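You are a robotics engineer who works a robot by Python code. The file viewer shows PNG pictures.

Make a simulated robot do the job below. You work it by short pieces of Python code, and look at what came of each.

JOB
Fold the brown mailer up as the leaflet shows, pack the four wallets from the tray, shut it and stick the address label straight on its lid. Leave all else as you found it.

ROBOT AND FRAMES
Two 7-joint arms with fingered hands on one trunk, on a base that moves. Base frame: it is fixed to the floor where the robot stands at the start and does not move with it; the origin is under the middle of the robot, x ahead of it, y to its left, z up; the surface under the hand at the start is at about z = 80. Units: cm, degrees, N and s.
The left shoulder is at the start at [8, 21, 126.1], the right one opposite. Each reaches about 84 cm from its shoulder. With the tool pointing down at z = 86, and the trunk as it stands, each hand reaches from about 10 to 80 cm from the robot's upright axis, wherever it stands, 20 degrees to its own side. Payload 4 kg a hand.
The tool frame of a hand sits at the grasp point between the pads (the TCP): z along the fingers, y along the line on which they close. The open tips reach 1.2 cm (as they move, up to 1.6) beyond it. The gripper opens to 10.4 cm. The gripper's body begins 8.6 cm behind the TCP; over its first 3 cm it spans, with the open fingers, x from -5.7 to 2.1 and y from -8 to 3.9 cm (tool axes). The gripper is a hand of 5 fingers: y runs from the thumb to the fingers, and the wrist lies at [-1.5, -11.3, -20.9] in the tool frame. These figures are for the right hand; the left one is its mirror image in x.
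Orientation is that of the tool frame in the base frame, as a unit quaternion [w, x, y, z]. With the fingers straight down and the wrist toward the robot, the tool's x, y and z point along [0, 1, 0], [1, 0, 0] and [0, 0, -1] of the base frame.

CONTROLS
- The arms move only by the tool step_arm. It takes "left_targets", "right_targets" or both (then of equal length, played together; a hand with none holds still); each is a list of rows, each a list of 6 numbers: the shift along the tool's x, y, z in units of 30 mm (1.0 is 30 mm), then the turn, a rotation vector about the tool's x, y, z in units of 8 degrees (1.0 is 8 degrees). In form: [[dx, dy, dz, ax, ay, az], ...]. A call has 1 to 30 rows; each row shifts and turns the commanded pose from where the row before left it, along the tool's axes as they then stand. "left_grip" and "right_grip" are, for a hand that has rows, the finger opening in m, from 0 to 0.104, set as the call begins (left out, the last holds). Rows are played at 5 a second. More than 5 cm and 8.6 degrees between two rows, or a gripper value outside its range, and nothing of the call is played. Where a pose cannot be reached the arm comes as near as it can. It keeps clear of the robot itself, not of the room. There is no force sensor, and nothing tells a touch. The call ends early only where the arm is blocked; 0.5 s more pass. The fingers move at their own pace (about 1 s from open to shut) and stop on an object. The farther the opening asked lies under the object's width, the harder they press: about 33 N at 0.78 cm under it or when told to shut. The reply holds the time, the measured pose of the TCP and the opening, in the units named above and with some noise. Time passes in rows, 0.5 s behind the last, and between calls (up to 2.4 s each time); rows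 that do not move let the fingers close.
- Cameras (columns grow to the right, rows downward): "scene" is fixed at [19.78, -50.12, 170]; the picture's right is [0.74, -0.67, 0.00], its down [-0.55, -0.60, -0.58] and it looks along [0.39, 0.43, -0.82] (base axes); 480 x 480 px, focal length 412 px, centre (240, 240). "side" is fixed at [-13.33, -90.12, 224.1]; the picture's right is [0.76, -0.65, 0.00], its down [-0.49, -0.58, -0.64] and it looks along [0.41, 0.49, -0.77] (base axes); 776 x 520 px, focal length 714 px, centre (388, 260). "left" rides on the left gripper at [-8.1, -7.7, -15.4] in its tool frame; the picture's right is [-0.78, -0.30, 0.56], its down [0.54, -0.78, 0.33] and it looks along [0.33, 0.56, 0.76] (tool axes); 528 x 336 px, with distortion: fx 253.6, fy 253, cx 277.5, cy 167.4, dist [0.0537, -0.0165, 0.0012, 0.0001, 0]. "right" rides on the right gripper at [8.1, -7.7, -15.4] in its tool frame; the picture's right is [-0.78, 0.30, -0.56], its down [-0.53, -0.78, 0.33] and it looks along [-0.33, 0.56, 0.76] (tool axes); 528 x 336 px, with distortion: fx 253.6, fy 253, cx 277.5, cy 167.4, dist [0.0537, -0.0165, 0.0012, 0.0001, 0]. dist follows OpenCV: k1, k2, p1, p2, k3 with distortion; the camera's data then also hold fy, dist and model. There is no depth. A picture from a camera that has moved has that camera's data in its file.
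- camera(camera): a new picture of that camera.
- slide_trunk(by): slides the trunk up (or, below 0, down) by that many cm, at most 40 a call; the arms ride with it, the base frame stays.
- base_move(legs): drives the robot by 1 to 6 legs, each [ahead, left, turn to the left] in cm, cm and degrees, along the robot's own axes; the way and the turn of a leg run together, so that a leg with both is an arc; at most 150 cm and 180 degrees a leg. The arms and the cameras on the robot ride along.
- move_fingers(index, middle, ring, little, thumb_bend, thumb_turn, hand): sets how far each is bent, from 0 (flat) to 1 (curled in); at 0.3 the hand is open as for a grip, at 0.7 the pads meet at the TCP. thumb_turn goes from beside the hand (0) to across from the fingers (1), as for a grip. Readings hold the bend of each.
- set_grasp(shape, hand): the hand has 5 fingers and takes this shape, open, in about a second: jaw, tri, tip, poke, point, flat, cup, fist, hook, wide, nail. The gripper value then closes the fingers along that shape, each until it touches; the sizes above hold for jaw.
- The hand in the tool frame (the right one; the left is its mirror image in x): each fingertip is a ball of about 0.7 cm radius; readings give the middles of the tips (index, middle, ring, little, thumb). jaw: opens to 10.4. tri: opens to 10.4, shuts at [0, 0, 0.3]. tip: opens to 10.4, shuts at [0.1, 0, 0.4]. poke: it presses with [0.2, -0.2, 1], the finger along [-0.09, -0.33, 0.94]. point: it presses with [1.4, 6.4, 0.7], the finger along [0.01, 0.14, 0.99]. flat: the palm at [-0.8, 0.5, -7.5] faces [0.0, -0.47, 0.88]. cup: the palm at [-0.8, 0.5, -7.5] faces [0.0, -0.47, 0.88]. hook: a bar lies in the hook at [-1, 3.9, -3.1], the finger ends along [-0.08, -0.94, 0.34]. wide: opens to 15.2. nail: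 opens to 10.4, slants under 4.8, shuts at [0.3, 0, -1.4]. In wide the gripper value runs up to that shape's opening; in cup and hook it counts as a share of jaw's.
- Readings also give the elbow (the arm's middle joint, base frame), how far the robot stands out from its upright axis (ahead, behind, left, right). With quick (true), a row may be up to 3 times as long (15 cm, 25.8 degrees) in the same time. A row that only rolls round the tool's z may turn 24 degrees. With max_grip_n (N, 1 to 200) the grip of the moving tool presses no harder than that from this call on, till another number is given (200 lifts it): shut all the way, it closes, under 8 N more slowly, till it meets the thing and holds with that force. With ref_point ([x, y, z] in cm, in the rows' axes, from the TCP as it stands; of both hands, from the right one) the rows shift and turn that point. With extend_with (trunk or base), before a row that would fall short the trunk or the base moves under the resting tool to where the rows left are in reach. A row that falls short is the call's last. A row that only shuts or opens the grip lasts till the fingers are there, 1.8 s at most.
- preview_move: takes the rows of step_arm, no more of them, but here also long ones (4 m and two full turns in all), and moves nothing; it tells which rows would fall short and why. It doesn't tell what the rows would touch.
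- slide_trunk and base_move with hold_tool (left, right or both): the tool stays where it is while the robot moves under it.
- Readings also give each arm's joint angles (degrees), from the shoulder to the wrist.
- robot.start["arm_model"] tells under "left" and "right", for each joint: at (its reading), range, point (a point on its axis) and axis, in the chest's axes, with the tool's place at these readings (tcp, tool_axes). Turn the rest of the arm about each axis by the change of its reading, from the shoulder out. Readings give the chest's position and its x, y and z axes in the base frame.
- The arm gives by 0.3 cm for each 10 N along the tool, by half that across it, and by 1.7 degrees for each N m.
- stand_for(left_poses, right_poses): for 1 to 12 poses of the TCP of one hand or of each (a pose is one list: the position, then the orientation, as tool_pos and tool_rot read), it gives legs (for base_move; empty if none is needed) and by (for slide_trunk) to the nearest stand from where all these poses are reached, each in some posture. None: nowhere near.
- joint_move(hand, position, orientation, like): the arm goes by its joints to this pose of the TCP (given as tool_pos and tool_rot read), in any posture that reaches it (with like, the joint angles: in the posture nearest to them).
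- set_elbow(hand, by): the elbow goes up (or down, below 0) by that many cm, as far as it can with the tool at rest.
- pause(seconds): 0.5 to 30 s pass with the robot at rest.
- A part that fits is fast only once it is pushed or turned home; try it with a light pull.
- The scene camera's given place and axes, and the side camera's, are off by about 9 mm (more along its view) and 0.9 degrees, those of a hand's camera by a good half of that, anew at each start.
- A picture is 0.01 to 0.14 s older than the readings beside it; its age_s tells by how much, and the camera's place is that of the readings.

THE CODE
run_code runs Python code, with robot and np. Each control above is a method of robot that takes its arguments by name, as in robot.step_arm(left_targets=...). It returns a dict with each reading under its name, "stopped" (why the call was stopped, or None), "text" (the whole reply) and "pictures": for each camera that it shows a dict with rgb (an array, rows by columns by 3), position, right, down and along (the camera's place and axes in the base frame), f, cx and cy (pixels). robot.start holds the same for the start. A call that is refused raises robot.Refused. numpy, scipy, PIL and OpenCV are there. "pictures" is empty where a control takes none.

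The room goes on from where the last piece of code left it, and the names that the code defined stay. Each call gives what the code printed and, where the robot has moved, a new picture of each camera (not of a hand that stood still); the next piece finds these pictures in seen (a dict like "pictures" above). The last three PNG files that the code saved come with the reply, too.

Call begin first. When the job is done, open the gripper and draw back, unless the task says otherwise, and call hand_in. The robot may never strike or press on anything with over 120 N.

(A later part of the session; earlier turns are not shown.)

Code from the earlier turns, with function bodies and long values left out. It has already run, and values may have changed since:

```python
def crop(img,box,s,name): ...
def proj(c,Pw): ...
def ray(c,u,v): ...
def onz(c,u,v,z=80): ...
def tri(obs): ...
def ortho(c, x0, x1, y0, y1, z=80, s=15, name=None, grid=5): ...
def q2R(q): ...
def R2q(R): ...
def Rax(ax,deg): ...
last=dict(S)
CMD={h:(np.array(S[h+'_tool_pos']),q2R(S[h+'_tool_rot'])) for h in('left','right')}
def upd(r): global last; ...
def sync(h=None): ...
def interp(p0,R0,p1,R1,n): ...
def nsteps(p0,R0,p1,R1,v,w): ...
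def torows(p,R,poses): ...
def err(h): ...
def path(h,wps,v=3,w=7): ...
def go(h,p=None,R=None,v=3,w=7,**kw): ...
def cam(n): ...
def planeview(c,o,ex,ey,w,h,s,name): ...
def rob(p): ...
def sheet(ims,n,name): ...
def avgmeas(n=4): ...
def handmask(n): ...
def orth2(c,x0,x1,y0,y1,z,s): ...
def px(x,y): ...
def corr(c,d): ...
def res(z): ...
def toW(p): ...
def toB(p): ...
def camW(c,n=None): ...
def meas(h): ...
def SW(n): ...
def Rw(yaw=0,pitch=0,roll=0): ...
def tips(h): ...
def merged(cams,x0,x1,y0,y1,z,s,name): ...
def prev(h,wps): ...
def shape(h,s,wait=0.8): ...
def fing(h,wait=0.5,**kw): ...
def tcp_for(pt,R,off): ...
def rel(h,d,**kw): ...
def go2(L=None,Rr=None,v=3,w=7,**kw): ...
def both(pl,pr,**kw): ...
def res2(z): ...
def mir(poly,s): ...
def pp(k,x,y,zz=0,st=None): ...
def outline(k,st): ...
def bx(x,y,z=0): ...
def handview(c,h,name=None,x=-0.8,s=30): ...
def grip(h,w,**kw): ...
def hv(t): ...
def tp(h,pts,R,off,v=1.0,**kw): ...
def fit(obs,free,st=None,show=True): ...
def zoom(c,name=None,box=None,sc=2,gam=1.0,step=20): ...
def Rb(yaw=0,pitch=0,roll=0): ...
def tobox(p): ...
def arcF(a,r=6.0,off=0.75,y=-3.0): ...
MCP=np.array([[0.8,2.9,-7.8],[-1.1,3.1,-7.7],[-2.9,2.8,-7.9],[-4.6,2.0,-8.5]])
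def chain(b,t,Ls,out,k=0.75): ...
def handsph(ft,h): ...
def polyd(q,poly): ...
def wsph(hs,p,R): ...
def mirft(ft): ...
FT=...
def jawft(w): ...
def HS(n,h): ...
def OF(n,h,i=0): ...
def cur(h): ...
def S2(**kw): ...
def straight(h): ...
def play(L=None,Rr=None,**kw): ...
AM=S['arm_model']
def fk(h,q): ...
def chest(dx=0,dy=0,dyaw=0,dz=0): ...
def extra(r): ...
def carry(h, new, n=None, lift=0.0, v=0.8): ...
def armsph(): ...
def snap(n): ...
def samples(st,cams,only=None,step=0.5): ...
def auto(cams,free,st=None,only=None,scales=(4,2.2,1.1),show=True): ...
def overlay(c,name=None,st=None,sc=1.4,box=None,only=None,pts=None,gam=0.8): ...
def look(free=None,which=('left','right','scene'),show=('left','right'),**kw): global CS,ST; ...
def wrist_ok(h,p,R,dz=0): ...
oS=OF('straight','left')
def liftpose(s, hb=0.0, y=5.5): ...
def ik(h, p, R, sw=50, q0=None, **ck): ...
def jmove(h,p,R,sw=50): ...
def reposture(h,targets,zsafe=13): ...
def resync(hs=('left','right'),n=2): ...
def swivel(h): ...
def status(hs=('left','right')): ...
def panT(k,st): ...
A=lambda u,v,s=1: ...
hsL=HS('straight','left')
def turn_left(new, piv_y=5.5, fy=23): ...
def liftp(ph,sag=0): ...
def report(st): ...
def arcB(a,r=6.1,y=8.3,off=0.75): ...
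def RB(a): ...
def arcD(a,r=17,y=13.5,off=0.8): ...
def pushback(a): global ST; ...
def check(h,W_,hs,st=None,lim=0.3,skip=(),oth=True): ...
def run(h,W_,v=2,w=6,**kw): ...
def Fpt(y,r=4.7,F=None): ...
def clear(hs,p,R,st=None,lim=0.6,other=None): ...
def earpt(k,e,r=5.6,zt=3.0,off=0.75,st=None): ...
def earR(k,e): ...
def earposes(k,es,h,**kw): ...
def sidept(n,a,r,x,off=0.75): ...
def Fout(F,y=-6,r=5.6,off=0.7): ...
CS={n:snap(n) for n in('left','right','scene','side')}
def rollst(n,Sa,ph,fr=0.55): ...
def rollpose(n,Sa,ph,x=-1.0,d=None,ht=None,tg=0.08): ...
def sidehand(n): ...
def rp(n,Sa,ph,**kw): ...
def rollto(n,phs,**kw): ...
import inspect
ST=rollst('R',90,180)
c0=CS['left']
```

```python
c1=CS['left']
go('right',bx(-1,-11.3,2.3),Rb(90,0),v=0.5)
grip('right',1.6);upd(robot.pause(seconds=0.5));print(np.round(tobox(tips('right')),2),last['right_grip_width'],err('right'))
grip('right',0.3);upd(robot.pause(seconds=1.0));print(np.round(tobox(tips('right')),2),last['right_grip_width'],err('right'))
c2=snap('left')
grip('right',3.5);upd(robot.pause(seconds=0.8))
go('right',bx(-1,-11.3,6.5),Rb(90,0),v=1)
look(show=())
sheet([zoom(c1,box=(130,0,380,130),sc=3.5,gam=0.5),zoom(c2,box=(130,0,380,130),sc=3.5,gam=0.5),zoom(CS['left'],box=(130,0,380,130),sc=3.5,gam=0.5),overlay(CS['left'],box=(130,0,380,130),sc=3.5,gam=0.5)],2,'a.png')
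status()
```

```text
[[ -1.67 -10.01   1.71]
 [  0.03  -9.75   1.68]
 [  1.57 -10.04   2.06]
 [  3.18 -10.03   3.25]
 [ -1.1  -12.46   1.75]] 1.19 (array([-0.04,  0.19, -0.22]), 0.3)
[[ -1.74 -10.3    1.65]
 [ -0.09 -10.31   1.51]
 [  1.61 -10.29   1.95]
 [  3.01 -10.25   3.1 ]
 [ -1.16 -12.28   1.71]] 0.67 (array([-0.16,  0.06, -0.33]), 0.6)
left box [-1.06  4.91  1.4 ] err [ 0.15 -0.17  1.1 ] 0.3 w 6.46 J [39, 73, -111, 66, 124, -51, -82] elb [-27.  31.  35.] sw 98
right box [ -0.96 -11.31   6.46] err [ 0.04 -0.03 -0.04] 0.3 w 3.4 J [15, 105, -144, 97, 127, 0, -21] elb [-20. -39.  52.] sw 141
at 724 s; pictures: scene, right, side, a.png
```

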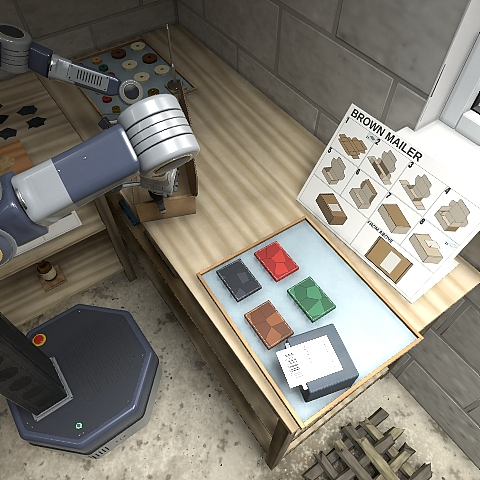

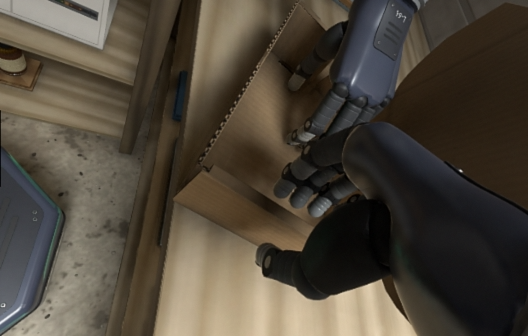

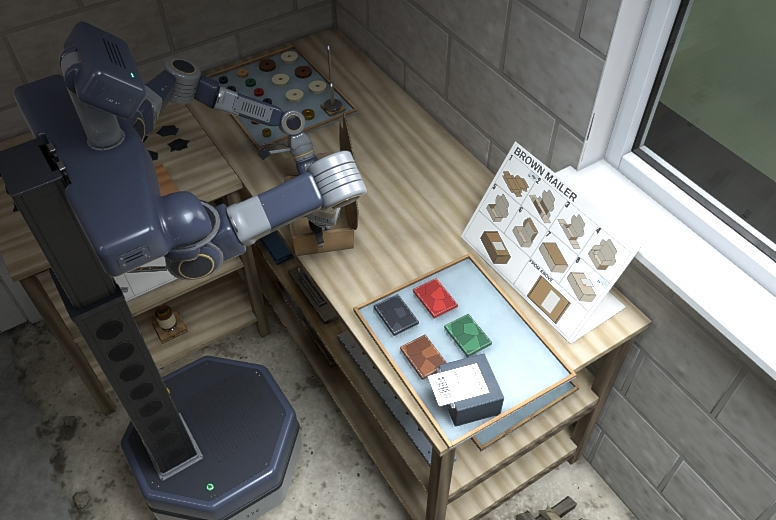

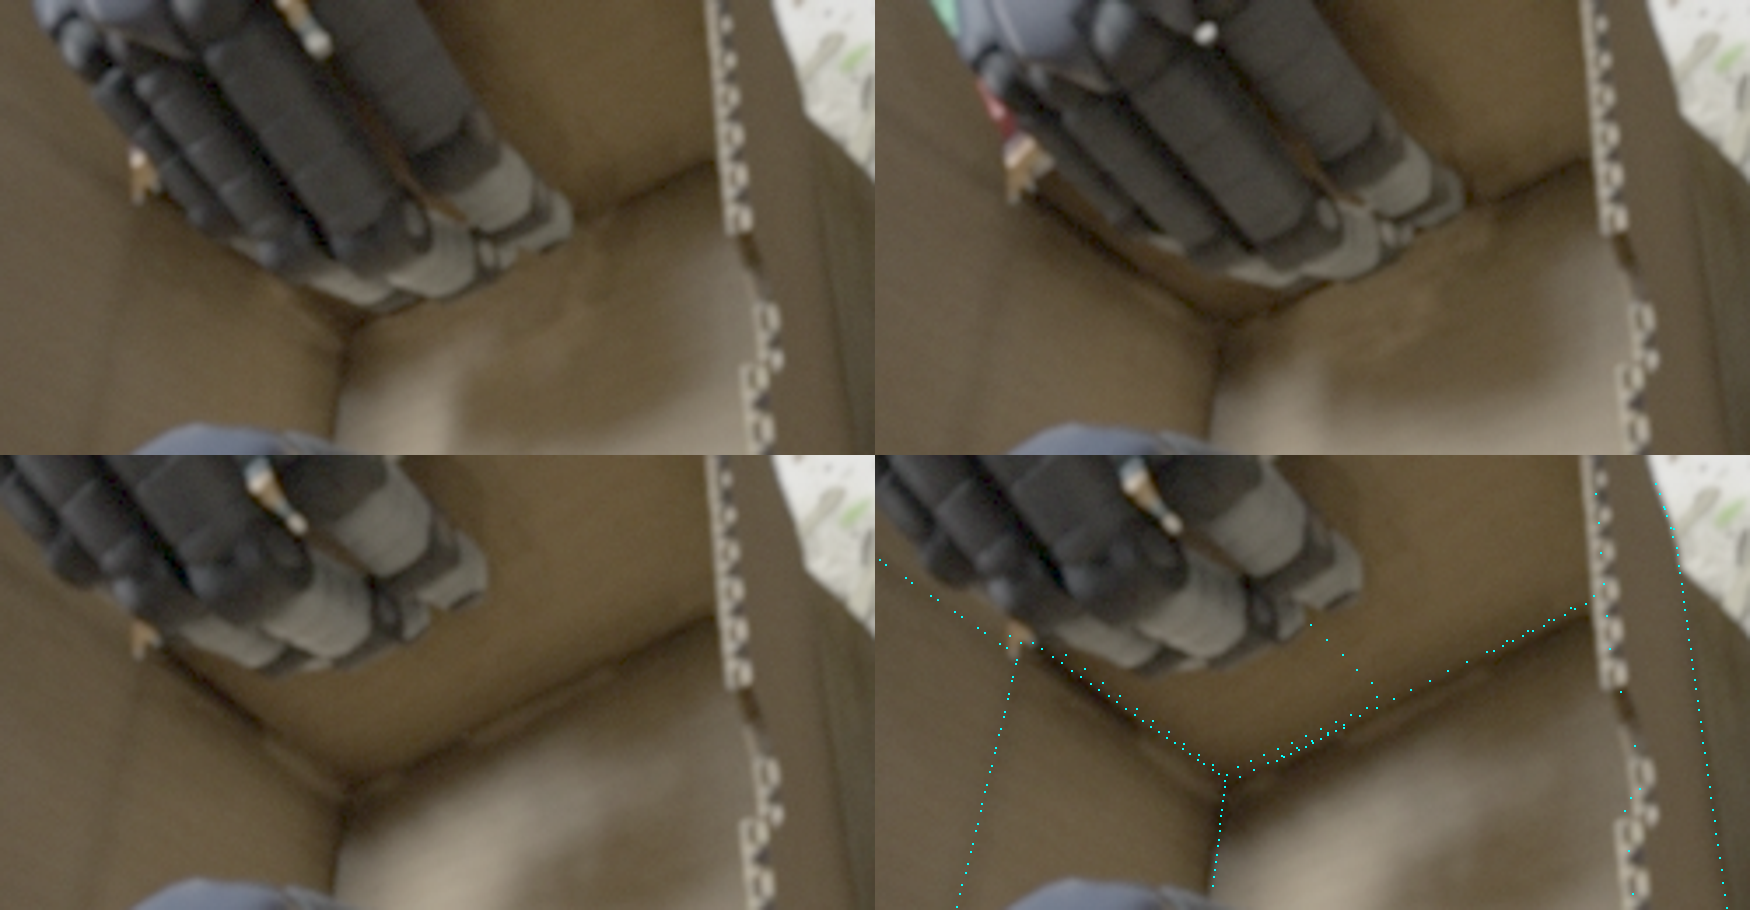

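```python
ST.update(SR=90,rR=90,IR=90)
go('right',bx(-1,-11.8,12),Rb(90,0),v=1.5)
import linecache
ks=[k for k in linecache.cache if k.startswith('<') or 'piece' in k or 'code' in k]
print(ks[-20:])
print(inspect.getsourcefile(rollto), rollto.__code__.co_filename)
```

```text
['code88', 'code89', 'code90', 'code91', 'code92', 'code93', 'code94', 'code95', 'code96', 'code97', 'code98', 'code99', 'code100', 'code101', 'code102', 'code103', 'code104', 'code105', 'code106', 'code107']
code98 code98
at 727 s; pictures: scene, right, side
```

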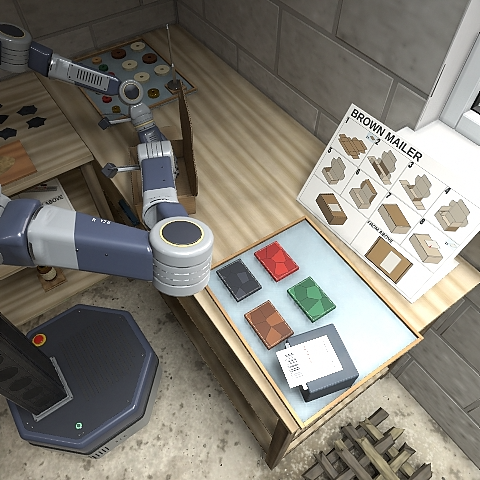

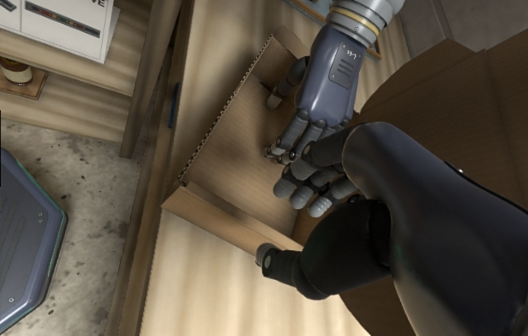

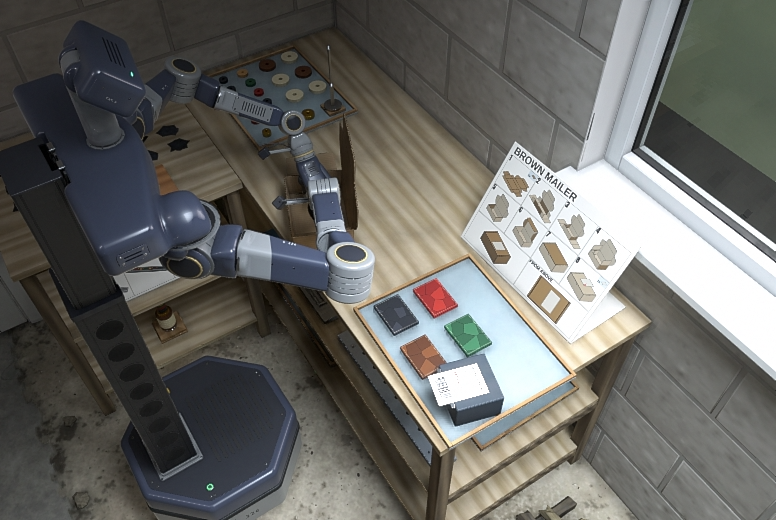

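```python
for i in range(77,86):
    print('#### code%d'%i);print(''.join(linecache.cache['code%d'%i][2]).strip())
status()
```

```text
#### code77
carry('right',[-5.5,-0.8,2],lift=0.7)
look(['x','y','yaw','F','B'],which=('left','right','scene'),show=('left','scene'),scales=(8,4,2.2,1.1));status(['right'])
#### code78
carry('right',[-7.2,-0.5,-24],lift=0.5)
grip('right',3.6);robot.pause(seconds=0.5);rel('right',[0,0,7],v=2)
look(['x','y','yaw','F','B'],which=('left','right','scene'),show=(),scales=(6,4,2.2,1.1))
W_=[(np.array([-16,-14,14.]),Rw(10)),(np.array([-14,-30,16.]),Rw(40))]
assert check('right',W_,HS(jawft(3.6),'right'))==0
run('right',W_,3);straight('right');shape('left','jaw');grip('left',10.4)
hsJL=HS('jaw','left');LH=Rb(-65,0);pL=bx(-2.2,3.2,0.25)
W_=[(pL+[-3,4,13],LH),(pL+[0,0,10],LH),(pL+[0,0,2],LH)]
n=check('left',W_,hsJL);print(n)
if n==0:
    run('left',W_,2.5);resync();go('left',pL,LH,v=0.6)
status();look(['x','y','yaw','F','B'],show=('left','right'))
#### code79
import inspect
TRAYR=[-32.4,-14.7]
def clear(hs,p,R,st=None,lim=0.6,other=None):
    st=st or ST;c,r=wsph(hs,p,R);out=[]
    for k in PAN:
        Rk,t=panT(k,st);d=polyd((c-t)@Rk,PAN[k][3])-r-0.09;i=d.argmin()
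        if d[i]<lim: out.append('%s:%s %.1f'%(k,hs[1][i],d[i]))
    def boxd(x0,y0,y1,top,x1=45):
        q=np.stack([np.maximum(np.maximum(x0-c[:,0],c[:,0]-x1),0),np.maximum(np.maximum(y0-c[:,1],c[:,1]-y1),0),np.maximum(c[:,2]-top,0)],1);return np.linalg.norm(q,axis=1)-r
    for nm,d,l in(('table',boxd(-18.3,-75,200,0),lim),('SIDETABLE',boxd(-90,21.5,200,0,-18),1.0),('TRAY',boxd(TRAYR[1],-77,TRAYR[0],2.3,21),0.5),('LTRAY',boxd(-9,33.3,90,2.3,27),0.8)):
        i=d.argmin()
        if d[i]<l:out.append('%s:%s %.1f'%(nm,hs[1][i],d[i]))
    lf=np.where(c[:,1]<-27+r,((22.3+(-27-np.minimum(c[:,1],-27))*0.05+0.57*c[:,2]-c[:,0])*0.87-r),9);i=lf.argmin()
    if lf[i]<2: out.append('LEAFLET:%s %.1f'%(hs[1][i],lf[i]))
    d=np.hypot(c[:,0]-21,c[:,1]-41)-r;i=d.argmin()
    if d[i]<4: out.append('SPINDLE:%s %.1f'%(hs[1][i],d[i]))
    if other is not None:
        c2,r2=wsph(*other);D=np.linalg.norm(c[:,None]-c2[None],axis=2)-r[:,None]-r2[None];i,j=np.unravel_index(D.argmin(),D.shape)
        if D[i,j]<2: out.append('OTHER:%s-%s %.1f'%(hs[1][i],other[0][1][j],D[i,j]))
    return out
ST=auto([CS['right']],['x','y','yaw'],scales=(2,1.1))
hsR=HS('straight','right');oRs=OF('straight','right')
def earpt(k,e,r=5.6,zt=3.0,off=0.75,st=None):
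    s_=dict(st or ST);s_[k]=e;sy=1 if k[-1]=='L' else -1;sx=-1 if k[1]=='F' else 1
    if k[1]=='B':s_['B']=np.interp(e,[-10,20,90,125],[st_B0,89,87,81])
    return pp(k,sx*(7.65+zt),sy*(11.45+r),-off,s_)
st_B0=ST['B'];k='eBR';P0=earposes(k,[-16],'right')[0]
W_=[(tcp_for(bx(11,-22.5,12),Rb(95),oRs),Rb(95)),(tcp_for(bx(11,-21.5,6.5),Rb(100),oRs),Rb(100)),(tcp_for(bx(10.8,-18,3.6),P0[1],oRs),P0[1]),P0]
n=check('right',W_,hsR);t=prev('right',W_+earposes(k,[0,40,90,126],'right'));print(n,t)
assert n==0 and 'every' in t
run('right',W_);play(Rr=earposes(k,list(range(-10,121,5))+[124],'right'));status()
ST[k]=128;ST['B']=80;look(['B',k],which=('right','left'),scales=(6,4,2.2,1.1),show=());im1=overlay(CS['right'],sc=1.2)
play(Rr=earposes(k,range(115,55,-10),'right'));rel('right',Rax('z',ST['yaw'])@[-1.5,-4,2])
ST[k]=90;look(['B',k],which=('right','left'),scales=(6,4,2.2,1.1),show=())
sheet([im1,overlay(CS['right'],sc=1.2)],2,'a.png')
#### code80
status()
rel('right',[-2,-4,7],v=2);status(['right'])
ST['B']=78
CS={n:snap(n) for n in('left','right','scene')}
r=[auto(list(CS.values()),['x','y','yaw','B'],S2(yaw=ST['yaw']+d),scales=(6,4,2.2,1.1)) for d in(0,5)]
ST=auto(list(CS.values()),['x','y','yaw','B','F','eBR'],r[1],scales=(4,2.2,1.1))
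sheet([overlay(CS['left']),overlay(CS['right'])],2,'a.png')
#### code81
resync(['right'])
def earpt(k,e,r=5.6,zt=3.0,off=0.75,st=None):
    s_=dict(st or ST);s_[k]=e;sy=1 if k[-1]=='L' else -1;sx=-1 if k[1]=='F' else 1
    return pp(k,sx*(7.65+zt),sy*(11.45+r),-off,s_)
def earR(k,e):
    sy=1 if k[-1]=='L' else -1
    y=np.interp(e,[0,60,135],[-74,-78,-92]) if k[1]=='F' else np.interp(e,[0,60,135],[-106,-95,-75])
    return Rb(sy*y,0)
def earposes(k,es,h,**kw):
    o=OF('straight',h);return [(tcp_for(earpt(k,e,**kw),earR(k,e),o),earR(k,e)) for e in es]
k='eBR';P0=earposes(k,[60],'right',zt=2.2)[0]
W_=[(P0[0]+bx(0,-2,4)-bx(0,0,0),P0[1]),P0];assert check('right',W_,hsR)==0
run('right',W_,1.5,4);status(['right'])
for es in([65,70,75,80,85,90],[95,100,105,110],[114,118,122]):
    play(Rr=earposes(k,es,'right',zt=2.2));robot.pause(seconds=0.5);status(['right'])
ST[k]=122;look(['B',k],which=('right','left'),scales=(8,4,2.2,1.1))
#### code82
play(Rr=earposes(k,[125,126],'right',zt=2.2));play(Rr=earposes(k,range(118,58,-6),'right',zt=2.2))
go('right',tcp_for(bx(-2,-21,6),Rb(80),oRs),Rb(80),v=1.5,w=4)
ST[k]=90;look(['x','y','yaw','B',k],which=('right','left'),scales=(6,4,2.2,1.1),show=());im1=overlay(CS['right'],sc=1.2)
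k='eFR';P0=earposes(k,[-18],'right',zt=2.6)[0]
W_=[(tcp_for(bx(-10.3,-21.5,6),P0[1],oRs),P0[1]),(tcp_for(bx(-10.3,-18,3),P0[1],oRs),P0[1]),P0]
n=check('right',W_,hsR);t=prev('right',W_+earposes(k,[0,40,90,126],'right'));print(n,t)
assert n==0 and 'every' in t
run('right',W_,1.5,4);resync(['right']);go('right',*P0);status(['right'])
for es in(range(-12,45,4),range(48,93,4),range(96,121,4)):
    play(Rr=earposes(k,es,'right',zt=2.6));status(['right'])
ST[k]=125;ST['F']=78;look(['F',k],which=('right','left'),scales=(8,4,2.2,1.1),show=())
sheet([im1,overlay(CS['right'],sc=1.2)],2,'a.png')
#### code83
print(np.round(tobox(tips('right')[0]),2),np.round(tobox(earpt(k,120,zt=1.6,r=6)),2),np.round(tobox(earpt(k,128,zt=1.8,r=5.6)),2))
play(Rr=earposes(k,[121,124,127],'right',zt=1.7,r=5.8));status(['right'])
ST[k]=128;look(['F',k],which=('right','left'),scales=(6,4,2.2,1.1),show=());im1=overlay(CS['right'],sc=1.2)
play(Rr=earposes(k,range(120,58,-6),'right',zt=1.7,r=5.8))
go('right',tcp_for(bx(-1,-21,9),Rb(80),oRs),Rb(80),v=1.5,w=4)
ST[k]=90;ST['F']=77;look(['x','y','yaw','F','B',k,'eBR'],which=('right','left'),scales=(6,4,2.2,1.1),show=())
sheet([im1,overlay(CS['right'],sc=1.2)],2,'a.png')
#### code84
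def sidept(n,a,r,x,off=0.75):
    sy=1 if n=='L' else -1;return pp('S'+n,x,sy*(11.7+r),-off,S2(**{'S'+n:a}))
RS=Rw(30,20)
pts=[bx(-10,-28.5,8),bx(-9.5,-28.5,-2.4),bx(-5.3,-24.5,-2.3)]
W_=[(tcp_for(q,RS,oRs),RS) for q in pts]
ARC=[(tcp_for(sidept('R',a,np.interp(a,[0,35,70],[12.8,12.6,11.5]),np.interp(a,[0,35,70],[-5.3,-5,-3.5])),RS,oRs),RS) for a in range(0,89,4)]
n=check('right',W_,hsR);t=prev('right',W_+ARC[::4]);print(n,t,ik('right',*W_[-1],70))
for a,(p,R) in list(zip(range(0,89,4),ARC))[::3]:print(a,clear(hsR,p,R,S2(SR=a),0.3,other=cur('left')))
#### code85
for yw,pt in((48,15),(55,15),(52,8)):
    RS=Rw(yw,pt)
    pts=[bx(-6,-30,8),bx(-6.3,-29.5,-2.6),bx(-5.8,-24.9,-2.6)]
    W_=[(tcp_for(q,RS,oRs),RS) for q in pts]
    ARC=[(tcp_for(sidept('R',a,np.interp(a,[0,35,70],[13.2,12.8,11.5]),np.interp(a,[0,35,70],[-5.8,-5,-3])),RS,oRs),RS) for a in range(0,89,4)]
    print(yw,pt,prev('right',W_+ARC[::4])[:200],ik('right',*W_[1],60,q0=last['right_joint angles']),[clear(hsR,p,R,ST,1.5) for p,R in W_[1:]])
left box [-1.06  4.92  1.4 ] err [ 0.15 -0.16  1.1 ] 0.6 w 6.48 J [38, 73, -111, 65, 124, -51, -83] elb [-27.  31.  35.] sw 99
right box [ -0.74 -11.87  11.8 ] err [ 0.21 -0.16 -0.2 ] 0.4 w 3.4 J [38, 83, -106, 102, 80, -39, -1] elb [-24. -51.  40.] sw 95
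at 727 s; pictures: none, as the robot has not moved
```

```python
W_=[(bx(-3,-16,16),Rb(80,0)),(np.array([-14,-30,18.]),Rw(45))]
assert check('right',W_,HS(jawft(3.5),'right'))==0
run('right',W_,2.5,5)
hs7L=HS(jawft(7),'left')
rel('left',[0,0,2.5],v=1);resync()
W_=[(CMD['left'][0]+[0,0,9],CMD['left'][1]),(bx(-8.3,0,12),Rb(-11,0))]
print(check('left',W_,hs7L,skip=('bot','table')))
def carryposes(p,R,new,n=6):
    pb=tobox(p);Rrel=Rax('z',-ST['yaw'])@R;a=np.array([ST['x'],ST['y'],ST['yaw']]);b=np.array(new,float);ps=[]
    for s in np.linspace(0,1,n+1):
        x,y,w=a+(b-a)*s;ps.append((Rax('z',w)@pb+[x,y,0],Rax('z',w)@Rrel))
    return ps
cp=carryposes(Fpt(0,5.0,88),Rb(-11),[-6.9,-8,26])
print(prev('left',W_+cp));print([ik('left',*a,60) for a in cp[::3]])
status()
```

```text
0
every row is in reach
[(array([  67. ,   49.4, -106.5,  112.3,   35.5,  -57.2,   19. ]), 0.0, array([-41.,  33.,  23.])), (array([  41.4,   49.3, -106.2,  112.1,   12.8,  -77.6,   68.1]), 0.0, array([-32.,  28.,  23.])), (array([ 10.1,  50.8, -93. ,  97.7,  14.1, -98.8,  97.6]), 0.0, array([-26.,  17.,  23.]))]
left box [-1.26  4.92  2.81] err [ 0.    0.   -0.01] 0.0 w 6.84 J [40, 75, -110, 69, 123, -52, -80] elb [-27.  32.  35.] sw 98
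right box [  4.28 -29.19  17.8 ] err [ 0.    0.   -0.01] 0.1 w 3.4 J [76, 95, -102, 118, 91, -41, -3] elb [-41. -60.  45.] sw 100
at 732 s; pictures: scene, right, left, side
```

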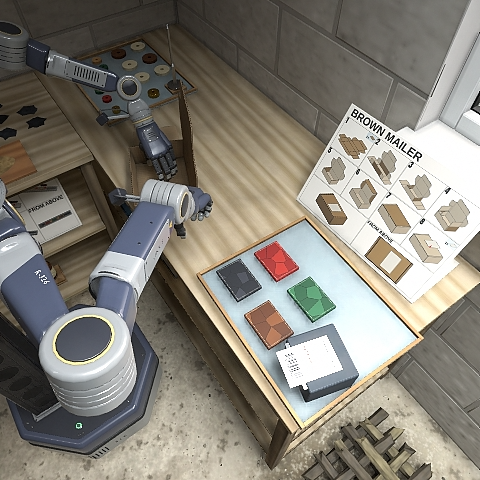

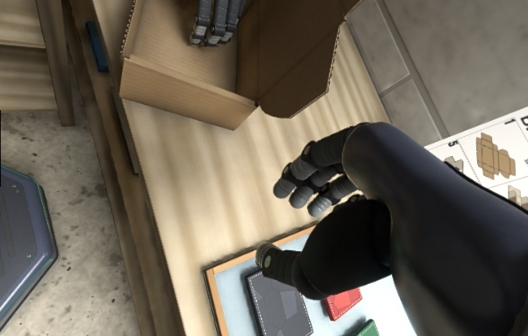

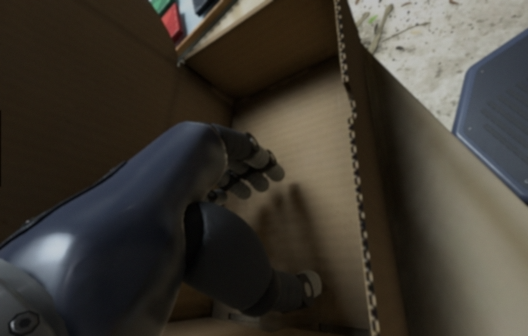

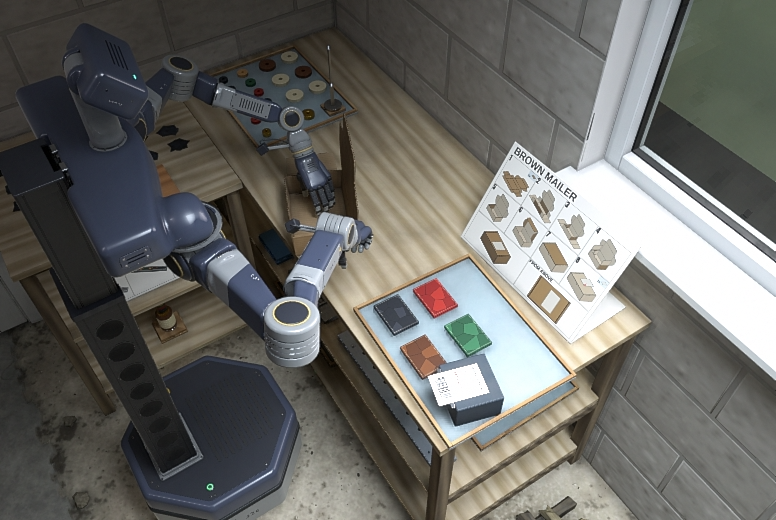

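```python
hs0L=HS(jawft(0.3),'left')
print([[c for c in clear(hs0L,p,R,ST,0.3,other=cur('right')) if c.startswith('OTHER')] for p,R in cp])
run('left',W_,2,5);grip('left',3.6);resync(['left'])
look(['x','y','yaw','F','B'],which=('left','right','scene'),show=(),scales=(4,2.2,1.1));im1=overlay(CS['left'],sc=1.3);im2=overlay(CS['right'],sc=1.3)
sheet([im1,im2],2,'a.png');status()
```

```text
[[], [], [], [], [], [], []]
{'x': -7.05, 'y': -1.22, 'yaw': -21.3, 'F': 86.8, 'B': 86.4} n [598, 610, 703] score 871
left box [-8.13  0.08 11.73] err [0. 0. 0.] 0.0 w 3.51 J [58, 20, -72, 120, 29, -87, -6] elb [-45.  20.  14.] sw 21
right box [  4.09 -29.28  17.69] err [ 0.   -0.05 -0.12] 0.1 w 3.4 J [75, 95, -102, 118, 90, -40, -3] elb [-41. -60.  45.] sw 100
at 740 s; pictures: scene, left, side, a.png
```

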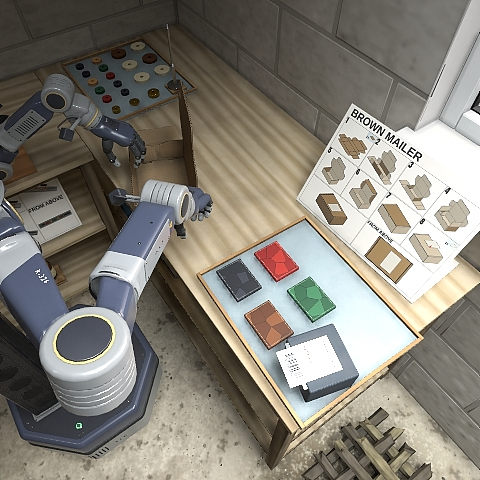

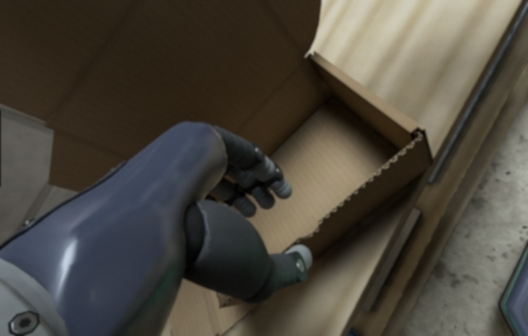

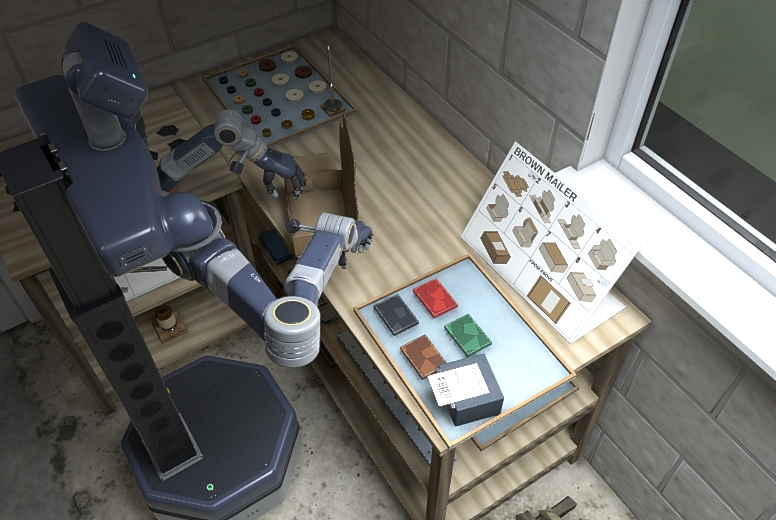

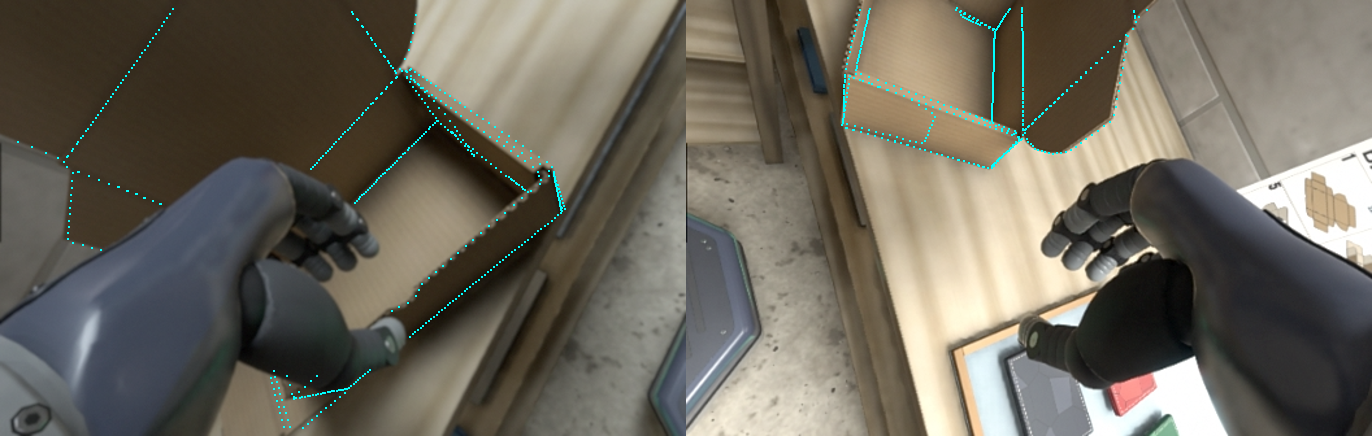

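```python
upd(robot.set_elbow(hand='left',by=12));resync(['left']);status(['left'])
go('left',bx(-8.0,0,11),Rb(-11),v=1.5)
go('left',Fpt(0,5.0,86.5),Rb(-11),v=1.5);grip('left',0);robot.pause(seconds=0.5);status(['left']);print(np.round(tobox(tips('left')),1))
ST['F']=87
carry('left',[-6.0,-4.5,2],lift=0.5)
look(['x','y','yaw','F','B'],which=('left','right','scene'),show=('left','right'),scales=(8,4,2.2,1.1));status(['left'])
```

```text
left box [-8.3   0.13 11.66] err [-0.04  0.07 -0.05] 0.0 w 3.48 J [63, 58, -98, 120, 43, -65, 24] elb [-39.  35.  27.] sw 64
left box [-7.97  0.12  5.17] err [0.03 0.12 0.09] 0.1 w 0.0 J [67, 51, -109, 113, 34, -56, 22] elb [-41.  33.  24.] sw 62
[[-7.3 -0.6  4.8]
 [-7.3  1.   4.9]
 [-7.3  2.9  5.2]
 [-6.9  4.4  6.3]
 [-8.5  0.1  5. ]]
{'x': -6.38, 'y': -4.59, 'yaw': 3.0, 'F': 87.5, 'B': 86.7} n [468, 584, 684] score 877
left box [-7.63  0.09  5.14] err [-0.05 -0.12  0.06] 0.5 w 0.0 J [46, 34, -98, 111, 6, -79, 51] elb [-38.  24.  18.] sw 41
at 750 s; pictures: scene, left, side, a.png
```

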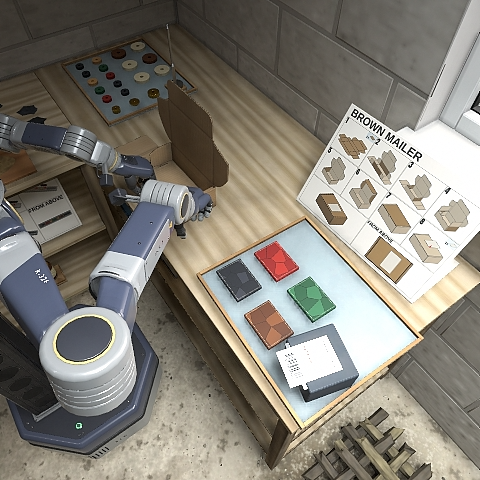

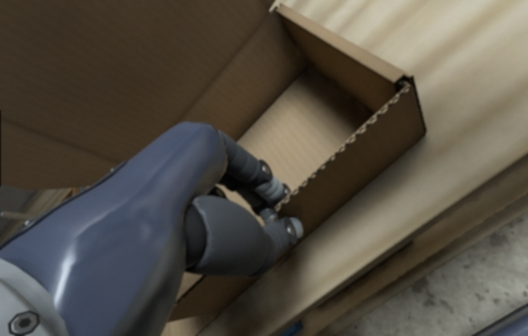

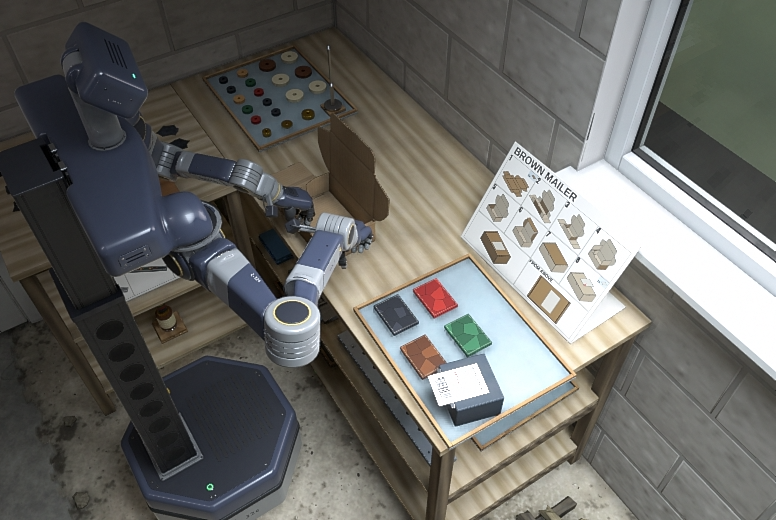

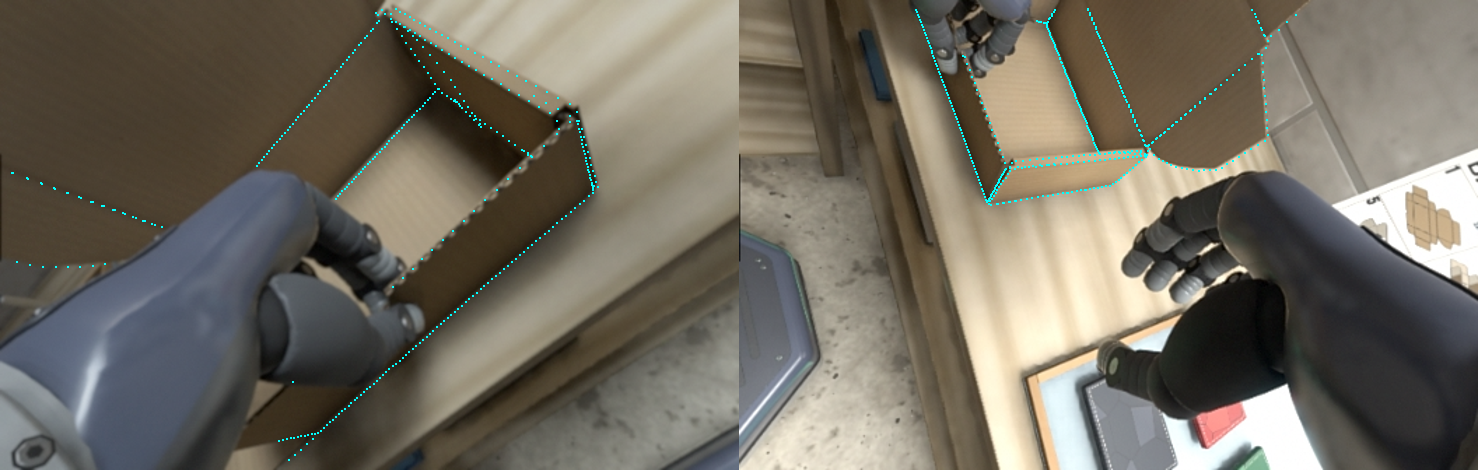

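```python
ST0=dict(ST)
ST.update(x=-6.9,y=-7.5,yaw=24)
hs7=HS(jawft(7),'right')
print(np.round(pp('IL',-7.1,26.9),1),np.round(pp('IL',7.1,26.9),1))
for yw,pos in((30,(-1.2,-3)),(40,(-1.2,-3.5)),(50,(-1.2,-4.2)),(60,(-1.2,-5))):
    RH=Rb(yw);pH=bx(*pos,1.3)
    print(yw,clear(hs7,pH,RH,ST,1.2),ik('right',pH,RH,70))
    for a in[(45,0),(90,10),(90,50),(90,90),(90,130),(90,180)]:
        p,R,w,*_=rp('L',*a);c=[x for x in clear(HS(jawft(min(w,6.5)),'left'),p,R,rollst('L',*a),0.0,other=(hs7,pH,RH)) if x.startswith(('OTHER','SIDE'))]
        if c:print('   ',a,c)
RS=Rw(-56,15)
pts=[bx(-5.5,29.8,8),bx(-6.0,29.2,-2.8),bx(-5.9,25.0,-2.8)]
print([clear(hsL,tcp_for(q,RS,oS),RS,ST,2.0) for q in pts],[ik('left',tcp_for(q,RS,oS),RS,70) for q in pts])
print([ik('left',*rp('L',*a)[:2],80) for a in[(45,0),(90,50),(90,180)]])
ST=ST0
```

```text
[-24.3  14.2   0.1] [-11.4  20.    0.1]
30 ['bot:mid3 0.0', 'table:mid3 0.2'] (array([ 33.6,  55.8, -97.3,  84. ,  53.7, -43.7,   4.1]), 0.0, array([-27., -47.,  26.]))
40 ['bot:mid3 0.0', 'table:mid3 0.2'] (array([ 33.5,  56.3, -95.1,  80.2,  67. , -44.4, -16.4]), 0.0, array([-27., -47.,  26.]))
50 ['bot:mid3 0.0', 'table:mid3 0.2'] (array([ 32.5,  56.9, -92.6,  75.4,  79. , -47.9, -35.6]), 0.0, array([-27., -46.,  26.]))
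60 ['bot:mid3 0.0', 'table:mid3 0.2'] (array([ 30.5,  57.7, -89.9,  69.9,  88.2, -53.5, -52.4]), 0.0, array([-26., -46.,  27.]))
[[], ['SIDETABLE:th1 -1.4'], ['IL:ind2 0.7', 'SIDETABLE:th1 -1.4']] [(array([ 105. ,   15.2,  -50.1,   89.4,   63.9, -113. ,  -95.6]), 1.15, array([-51.,  16.,  13.])), (array([ 105. ,    8.8,  -46.5,   73.6,   52.7, -104.6, -115.5]), 0.1, array([-50.,  13.,  13.])), (array([ 105. ,    2.2,  -47.5,   78.5,   48.7, -103.2, -113.8]), 0.12, array([-50.,  10.,  13.]))]
[(array([  97.6,   56. , -110.6,   80. ,  141.8,  -68.6, -109.5]), 0.0, array([-54.,  35.,  27.])), (array([  76. ,   62.2, -110.3,   97. ,  129.7,  -36.2,  -83. ]), 0.0, array([-44.,  37.,  29.])), (array([  57.3,   63.1, -107.3,   94.2,   79.8,  -44.8,  -32.3]), 0.0, array([-36.,  34.,  30.]))]
at 750 s; pictures: none, as the robot has not moved
```

```python
ST0=dict(ST)
for y0 in(-10,-12):
  ST.update(x=-6.9,y=y0,yaw=24)
  for yw,pt in((-25,18),(-35,15),(-45,15),(-55,10)):
    RS=Rw(yw,pt)
    pts=[bx(-6.0,29.2,-2.8),bx(-5.9,25.0,-2.8),sidept('L',45,12.4,-4.6),sidept('L',85,11.3,-2.5)]
    print(y0,yw,pt,[clear(hsL,tcp_for(q,RS,oS),RS,ST,1.5) for q in pts[:2]])
    for q in pts[1:]:
        a=ik('left',tcp_for(q,RS,oS),RS,60);print('     ',a[0].round().tolist(),a[1],a[2])
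ST=ST0
print(AM['left']['range'])
```

```text
-10 -25 18 [['SIDETABLE:palm -1.4'], ['IL:ind2 0.7', 'SIDETABLE:palm -1.4']]
      [-8.0, -41.0, 30.0, 96.0, 90.0, -44.0, -98.0] 0.0 [-69.  12.  21.]
      [-22.0, -50.0, 31.0, 120.0, 73.0, -36.0, -62.0] 0.0 [-71.  18.  25.]
      [-60.0, -52.0, 34.0, 126.0, 15.0, -26.0, 14.0] 0.0 [-62.  31.  26.]
-10 -35 15 [['SIDETABLE:th1 -1.4'], ['IL:ind2 0.6', 'SIDETABLE:palm -0.5']]
      [-24.0, -40.0, 40.0, 95.0, 88.0, -50.0, -93.0] 0.0 [-67.  17.  21.]
      [-34.0, -48.0, 44.0, 118.0, 77.0, -47.0, -63.0] 0.0 [-68.  22.  24.]
      [-62.0, -50.0, 48.0, 123.0, 52.0, -35.0, -22.0] 0.0 [-61.  30.  24.]
-10 -45 15 [['SIDETABLE:th1 -1.4'], ['IL:ind2 0.7', 'SIDETABLE:lit3 -0.7']]
      [-38.0, -38.0, 51.0, 89.0, 90.0, -58.0, -96.0] 0.0 [-65.  21.  20.]
      [-46.0, -46.0, 56.0, 112.0, 85.0, -56.0, -70.0] 0.0 [-65.  25.  23.]
      [-68.0, -48.0, 59.0, 117.0, 72.0, -44.0, -43.0] 0.0 [-59.  31.  24.]
-10 -55 10 [['SIDETABLE:th1 -1.3'], ['IL:ind2 0.4', 'SIDETABLE:lit2 -0.8']]
      [-52.0, -39.0, 60.0, 88.0, 87.0, -63.0, -92.0] 0.0 [-62.  25.  20.]
      [-61.0, -47.0, 67.0, 108.0, 86.0, -64.0, -68.0] 0.0 [-61.  29.  23.]
      [99.0, 49.0, -108.0, 112.0, 79.0, -56.0, -48.0] 0.0 [-54.  33.  24.]
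-12 -25 18 [['SIDETABLE:palm -1.4'], ['IL:ind2 0.7', 'SIDETABLE:palm -0.1']]
      [-7.0, -42.0, 25.0, 98.0, 89.0, -41.0, -97.0] 0.0 [-70.  12.  22.]
      [-24.0, -52.0, 27.0, 122.0, 66.0, -30.0, -56.0] 0.0 [-71.  19.  26.]
      [-68.0, -52.0, 33.0, 126.0, -2.0, -29.0, 34.0] 0.0 [-59.  33.  26.]
-12 -35 15 [['SIDETABLE:lit1 -0.9'], ['IL:ind2 0.6', 'SIDETABLE:palm -0.5']]
      [-22.0, -41.0, 36.0, 97.0, 86.0, -47.0, -92.0] 0.0 [-68.  17.  21.]
      [-35.0, -49.0, 40.0, 120.0, 73.0, -43.0, -58.0] 0.0 [-68.  22.  24.]
      [-67.0, -50.0, 46.0, 124.0, 41.0, -33.0, -10.0] 0.0 [-59.  32.  25.]
-12 -45 15 [['SIDETABLE:th1 -1.4'], ['IL:ind2 0.7', 'SIDETABLE:palm -0.5']]
      [-36.0, -39.0, 46.0, 92.0, 89.0, -55.0, -95.0] 0.0 [-65.  20.  20.]
      [-46.0, -47.0, 52.0, 114.0, 82.0, -52.0, -67.0] 0.0 [-65.  25.  23.]
      [-71.0, -48.0, 56.0, 118.0, 66.0, -41.0, -36.0] 0.0 [-58.  31.  24.]
-12 -55 10 [['SIDETABLE:th1 -1.3'], ['IL:ind2 0.4', 'SIDETABLE:lit3 0.4']]
      [-51.0, -40.0, 56.0, 91.0, 85.0, -60.0, -90.0] 0.0 [-62.  24.  20.]
      [-61.0, -47.0, 64.0, 111.0, 83.0, -61.0, -65.0] 0.0 [-61.  29.  23.]
      [-83.0, -49.0, 70.0, 114.0, 75.0, -54.0, -43.0] 0.0 [-53.  33.  24.]
[[-107.0, 107.0], [-66.0, 124.0], [-147.0, 147.0], [2.0, 147.0], [-164.0, 164.0], [-115.0, 115.0], [-172.0, 172.0]]
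at 750 s; pictures: none, as the robot has not moved
```

```python
print(oS,MCP[0],FT['straight'])
d=np.array(FT['straight'][0])-MCP[0];print(d/np.linalg.norm(d))
def ikn(h,p,R,sw=60,**k):
    best=None
    for q0 in([60,50,-90,100,60,-60,-30],[90,50,-100,80,100,-70,-80],[40,50,-70,90,30,-70,10]):
        a=ik(h,p,R,sw,q0=q0,**k)
        if a[0][1]>10 and(best is None or a[1]<best[1]-0.01):best=a
    return best and (best[0].round().astype(int).tolist(),best[1],best[2].tolist())
ST0=dict(ST)
for by,x0,y0 in((24,-6.9,-12),(35,-4,-11),(45,-2,-10)):
  ST.update(x=x0,y=y0,yaw=by);print('box',by,np.round(pp('IL',-7.1,26.9),1),np.round(pp('IL',7.1,26.9),1),np.round(bx(-7.65,11.7),1),np.round(bx(-7.65,-11.7),1))
  for yw,pt in((-50,0),(-65,0),(-50,-12),(-65,-12)):
    RS=Rw(yw,pt)
    pts=[bx(-5.5,29.2,-3.2),bx(-5.4,24.8,-3.2)]
    print(yw,pt,[clear(hsL,tcp_for(q,RS,oS),RS,ST,1.5) for q in pts[:2]],ikn('left',tcp_for(pts[1],RS,oS),RS))
ST=ST0
```

```text
[-1.2   9.67 -2.5 ] [ 0.8  2.9 -7.8] [[1.2, 9.67, -2.5], [-0.85, -0.72, -5.79], [-2.5, -0.96, -6.31], [-3.72, -0.96, -6.62], [1.75, 3.05, -2.63]]
[0.04647303 0.78655606 0.61576767]
box 24 [-24.3   9.7   0.1] [-11.4  15.5   0.1] [-18.6  -4.4   0. ] [ -9.1 -25.8   0. ]
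-50 0 [['SIDETABLE:lit1 -0.9'], ['IL:ind2 -0.0']] ([105, 63, -136, 101, 86, -30, -60], 0.06, [-57.0, 36.0, 30.0])
-65 0 [['SIDETABLE:th1 -1.1'], ['IL:ind2 0.0', 'table:lit1 1.0', 'SIDETABLE:lit3 0.9']] ([105, 51, -120, 93, 85, -55, -78], 0.04, [-57.0, 33.0, 25.0])
-50 -12 [['SIDETABLE:ring2 -0.7'], ['IL:ind2 -0.8']] ([105, 57, -128, 108, 60, -50, -37], 0.05, [-57.0, 35.0, 27.0])
-65 -12 [['SIDETABLE:ring2 -0.7'], ['IL:ind2 -0.8', 'table:lit1 1.1']] ([105, 44, -114, 101, 63, -69, -62], 0.0, [-56.0, 31.0, 22.0])
box 35 [-25.2   7.    0.1] [-13.6  15.1   0.1] [-17.   -5.8   0. ] [ -3.6 -25.    0. ]
-50 0 [['SIDETABLE:lit3 0.1'], ['IL:ind2 0.0']] ([105, 62, -139, 104, 78, -27, -52], 0.05, [-57.0, 36.0, 30.0])
-65 0 [['SIDETABLE:lit3 -0.2'], ['IL:ind2 -0.0']] ([105, 52, -124, 96, 83, -51, -74], 0.04, [-57.0, 33.0, 25.0])
-50 -12 [[], ['IL:ind2 -0.8']] ([105, 56, -131, 111, 54, -50, -31], 0.04, [-57.0, 34.0, 27.0])
-65 -12 [['SIDETABLE:ring2 0.8'], ['IL:ind2 -0.8']] ([105, 45, -118, 104, 60, -66, -57], 0.0, [-56.0, 31.0, 22.0])
box 45 [-26.    4.    0.1] [-16.   14.    0.1] [-15.7  -7.1   0. ] [  0.9 -23.7   0. ]
-50 0 [[], ['IL:ind2 0.0']] ([105, 61, -142, 107, 67, -26, -42], 0.05, [-57.0, 36.0, 30.0])
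-65 0 [[], ['IL:ind2 -0.1']] ([105, 52, -128, 99, 79, -48, -69], 0.03, [-57.0, 33.0, 25.0])
-50 -12 [[], ['IL:ind2 -0.8']] ([105, 54, -134, 113, 48, -50, -25], 0.03, [-57.0, 34.0, 26.0])
-65 -12 [[], ['IL:ind2 -0.9']] ([104, 45, -122, 107, 57, -64, -52], 0.0, [-56.0, 31.0, 22.0])
at 750 s; pictures: none, as the robot has not moved
```

```python
NEW=[-2.6,-12,40]
cp=carryposes(*CMD['left'],NEW,8);print(prev('left',cp));print(ikn('left',*cp[-1]),[[c for c in clear(hs0L,p,R,ST,0.3,other=cur('right')) if c.startswith('OTHER')] for p,R in cp])
ST0=dict(ST)
ST.update(x=NEW[0],y=NEW[1],yaw=NEW[2]);print(np.round(pp('IL',-7.1,26.9),1),np.round(pp('IL',7.1,26.9),1),np.round(bx(-7.65,11.7),1),np.round(bx(-7.65,-11.7),1))
for yw,pt in((-58,15),(-58,8),(-66,10)):
    RS=Rw(yw,pt)
    pts=[bx(-5.3,29.2,-2.9),bx(-5.3,25,-2.9),sidept('L',45,12.4,-4.6),sidept('L',85,11.3,-2.5)]
    print(yw,pt,[clear(hsL,tcp_for(q,RS,oS),RS,ST,1.5) for q in pts[:2]])
    for q in pts:print('    ',ikn('left',tcp_for(q,RS,oS),RS,85))
for yw,pos in((20,(-1.2,-3)),(30,(-1.2,-3.5)),(40,(-1.2,-4))):
    RH=Rb(yw);pH=bx(*pos,1.3)
    print(yw,clear(hs7,pH,RH,ST,1.2),ikn('right',pH,RH,70))
    for a in[(45,0),(90,10),(90,50),(90,90),(90,130),(90,180)]:
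        p,R,w,*_=rp('L',*a);c=[x for x in clear(HS(jawft(min(w,6.5)),'left'),p,R,rollst('L',*a),0.0,other=(hs7,pH,RH)) if x.startswith(('OTHER','SIDE'))]
        if c:print('   ',a,c)
print([ikn('left',*rp('L',*a)[:2],80) for a in[(45,0),(90,50),(90,180)]])
ST=ST0
```

```text
every row is in reach
([-9, 55, -79, 74, 18, -99, 104], 0.0, [-24.0, 9.0, 25.0]) [[], [], [], [], [], [], ['OTHER:cam-ind1 1.0'], ['OTHER:cam-ind2 -1.3'], ['OTHER:cam-ind2 -2.0']]
[-25.3   4.    0.1] [-14.5  13.2   0.1] [-16.  -8.   0.] [ -0.9 -25.9   0. ]
-58 15 [['SIDETABLE:palm -0.6'], ['IL:ind2 0.8', 'SIDETABLE:palm -0.1']]
     ([105, 62, -143, 88, 139, -34, -119], 0.03, [-57.0, 36.0, 30.0])
     ([105, 56, -139, 90, 122, -32, -105], 0.01, [-57.0, 35.0, 27.0])
     ([102, 63, -128, 110, 102, -34, -70], 0.0, [-56.0, 36.0, 30.0])
     ([81, 66, -119, 108, 94, -28, -47], 0.0, [-46.0, 38.0, 31.0])
-58 8 [[], ['IL:ind2 0.4']]
     ([105, 65, -142, 95, 119, -29, -98], 0.03, [-57.0, 37.0, 31.0])
     ([105, 57, -137, 96, 100, -32, -82], 0.01, [-57.0, 35.0, 28.0])
     ([98, 66, -124, 114, 88, -37, -52], 0.0, [-54.0, 37.0, 32.0])
     ([77, 69, -115, 111, 82, -34, -31], 0.0, [-44.0, 38.0, 33.0])
-66 10 [['SIDETABLE:palm 0.6'], ['IL:ind2 0.4']]
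     ([105, 59, -133, 89, 114, -44, -102], 0.02, [-57.0, 35.0, 28.0])
     ([102, 54, -130, 90, 105, -43, -92], 0.0, [-55.0, 34.0, 26.0])
     ([94, 65, -120, 108, 101, -43, -67], 0.0, [-52.0, 38.0, 31.0])
     ([75, 68, -112, 104, 99, -39, -52], 0.0, [-43.0, 38.0, 32.0])
20 ['bot:mid3 0.0', 'table:mid3 0.2'] ([34, 58, -91, 71, 74, -45, -25], 0.0, [-27.0, -47.0, 27.0])
30 ['bot:mid3 0.0', 'table:mid3 0.2'] ([32, 58, -88, 66, 85, -49, -44], 0.0, [-26.0, -46.0, 27.0])
40 ['bot:mid3 0.0', 'table:mid3 0.2'] ([28, 60, -85, 59, 93, -56, -59], 0.0, [-25.0, -45.0, 27.0])
[([105, 62, -135, 103, 162, -31, -127], 0.05, [-57.0, 36.0, 30.0]), ([67, 62, -117, 107, 52, -8, 2], 0.0, [-40.0, 36.0, 29.0]), ([45, 63, -108, 96, 54, -42, 11], 0.0, [-31.0, 31.0, 30.0])]
at 750 s; pictures: scene, side
```

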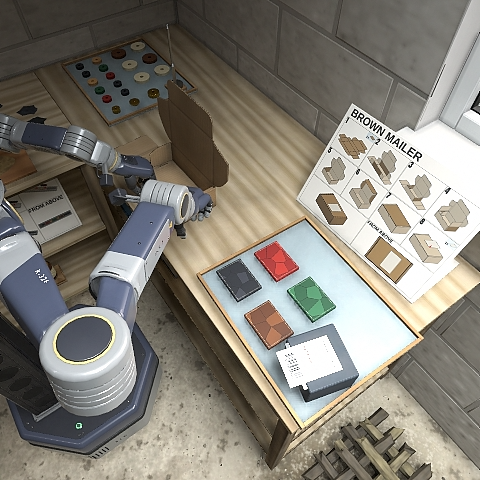

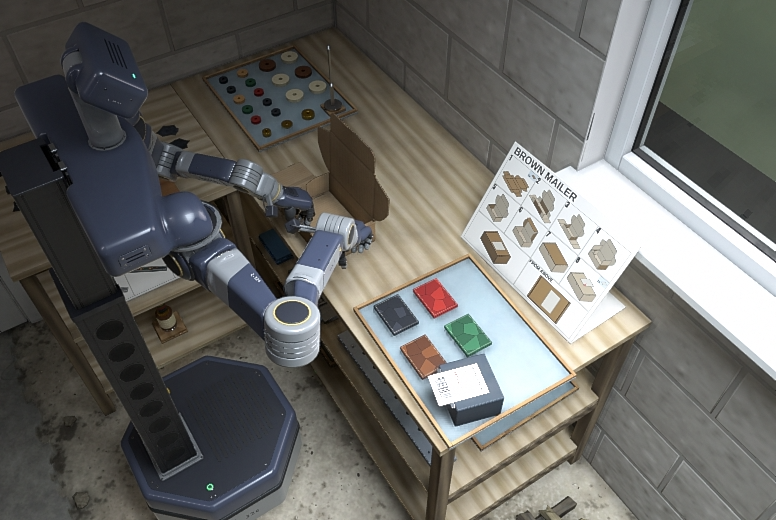

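```python
W_=[(np.array([-12,-44,20.]),Rw(35))];assert check('right',W_,HS(jawft(3.5),'right'))==0
run('right',W_,3,5)
print([[c for c in clear(hs0L,p,R,ST,0.3,other=cur('right')) if c.startswith('OTHER')] for p,R in cp])
carry('left',NEW,lift=0.5);status()
look(['x','y','yaw','F','B'],which=('left','right','scene'),show=('left','right'),scales=(8,4,2.2,1.1))
```

```text
[[], [], [], [], [], [], [], [], []]
left box [-7.69  0.07  5.24] err [-0.01 -0.18  0.16] 0.2 w 0.0 J [-14, 45, -62, 74, 1, -101, 93] elb [-28.   8.  21.] sw 42
right box [-27.77 -18.32  20.2 ] err [-0.09  0.12  0.2 ] 0.5 w 3.4 J [91, 92, -95, 105, 106, -50, -26] elb [-49. -62.  44.] sw 95
{'x': -2.68, 'y': -11.87, 'yaw': 38.7, 'F': 89.2, 'B': 86.4} n [455, 347, 679] score 713
at 755 s; pictures: scene, right, left, side, a.png
```

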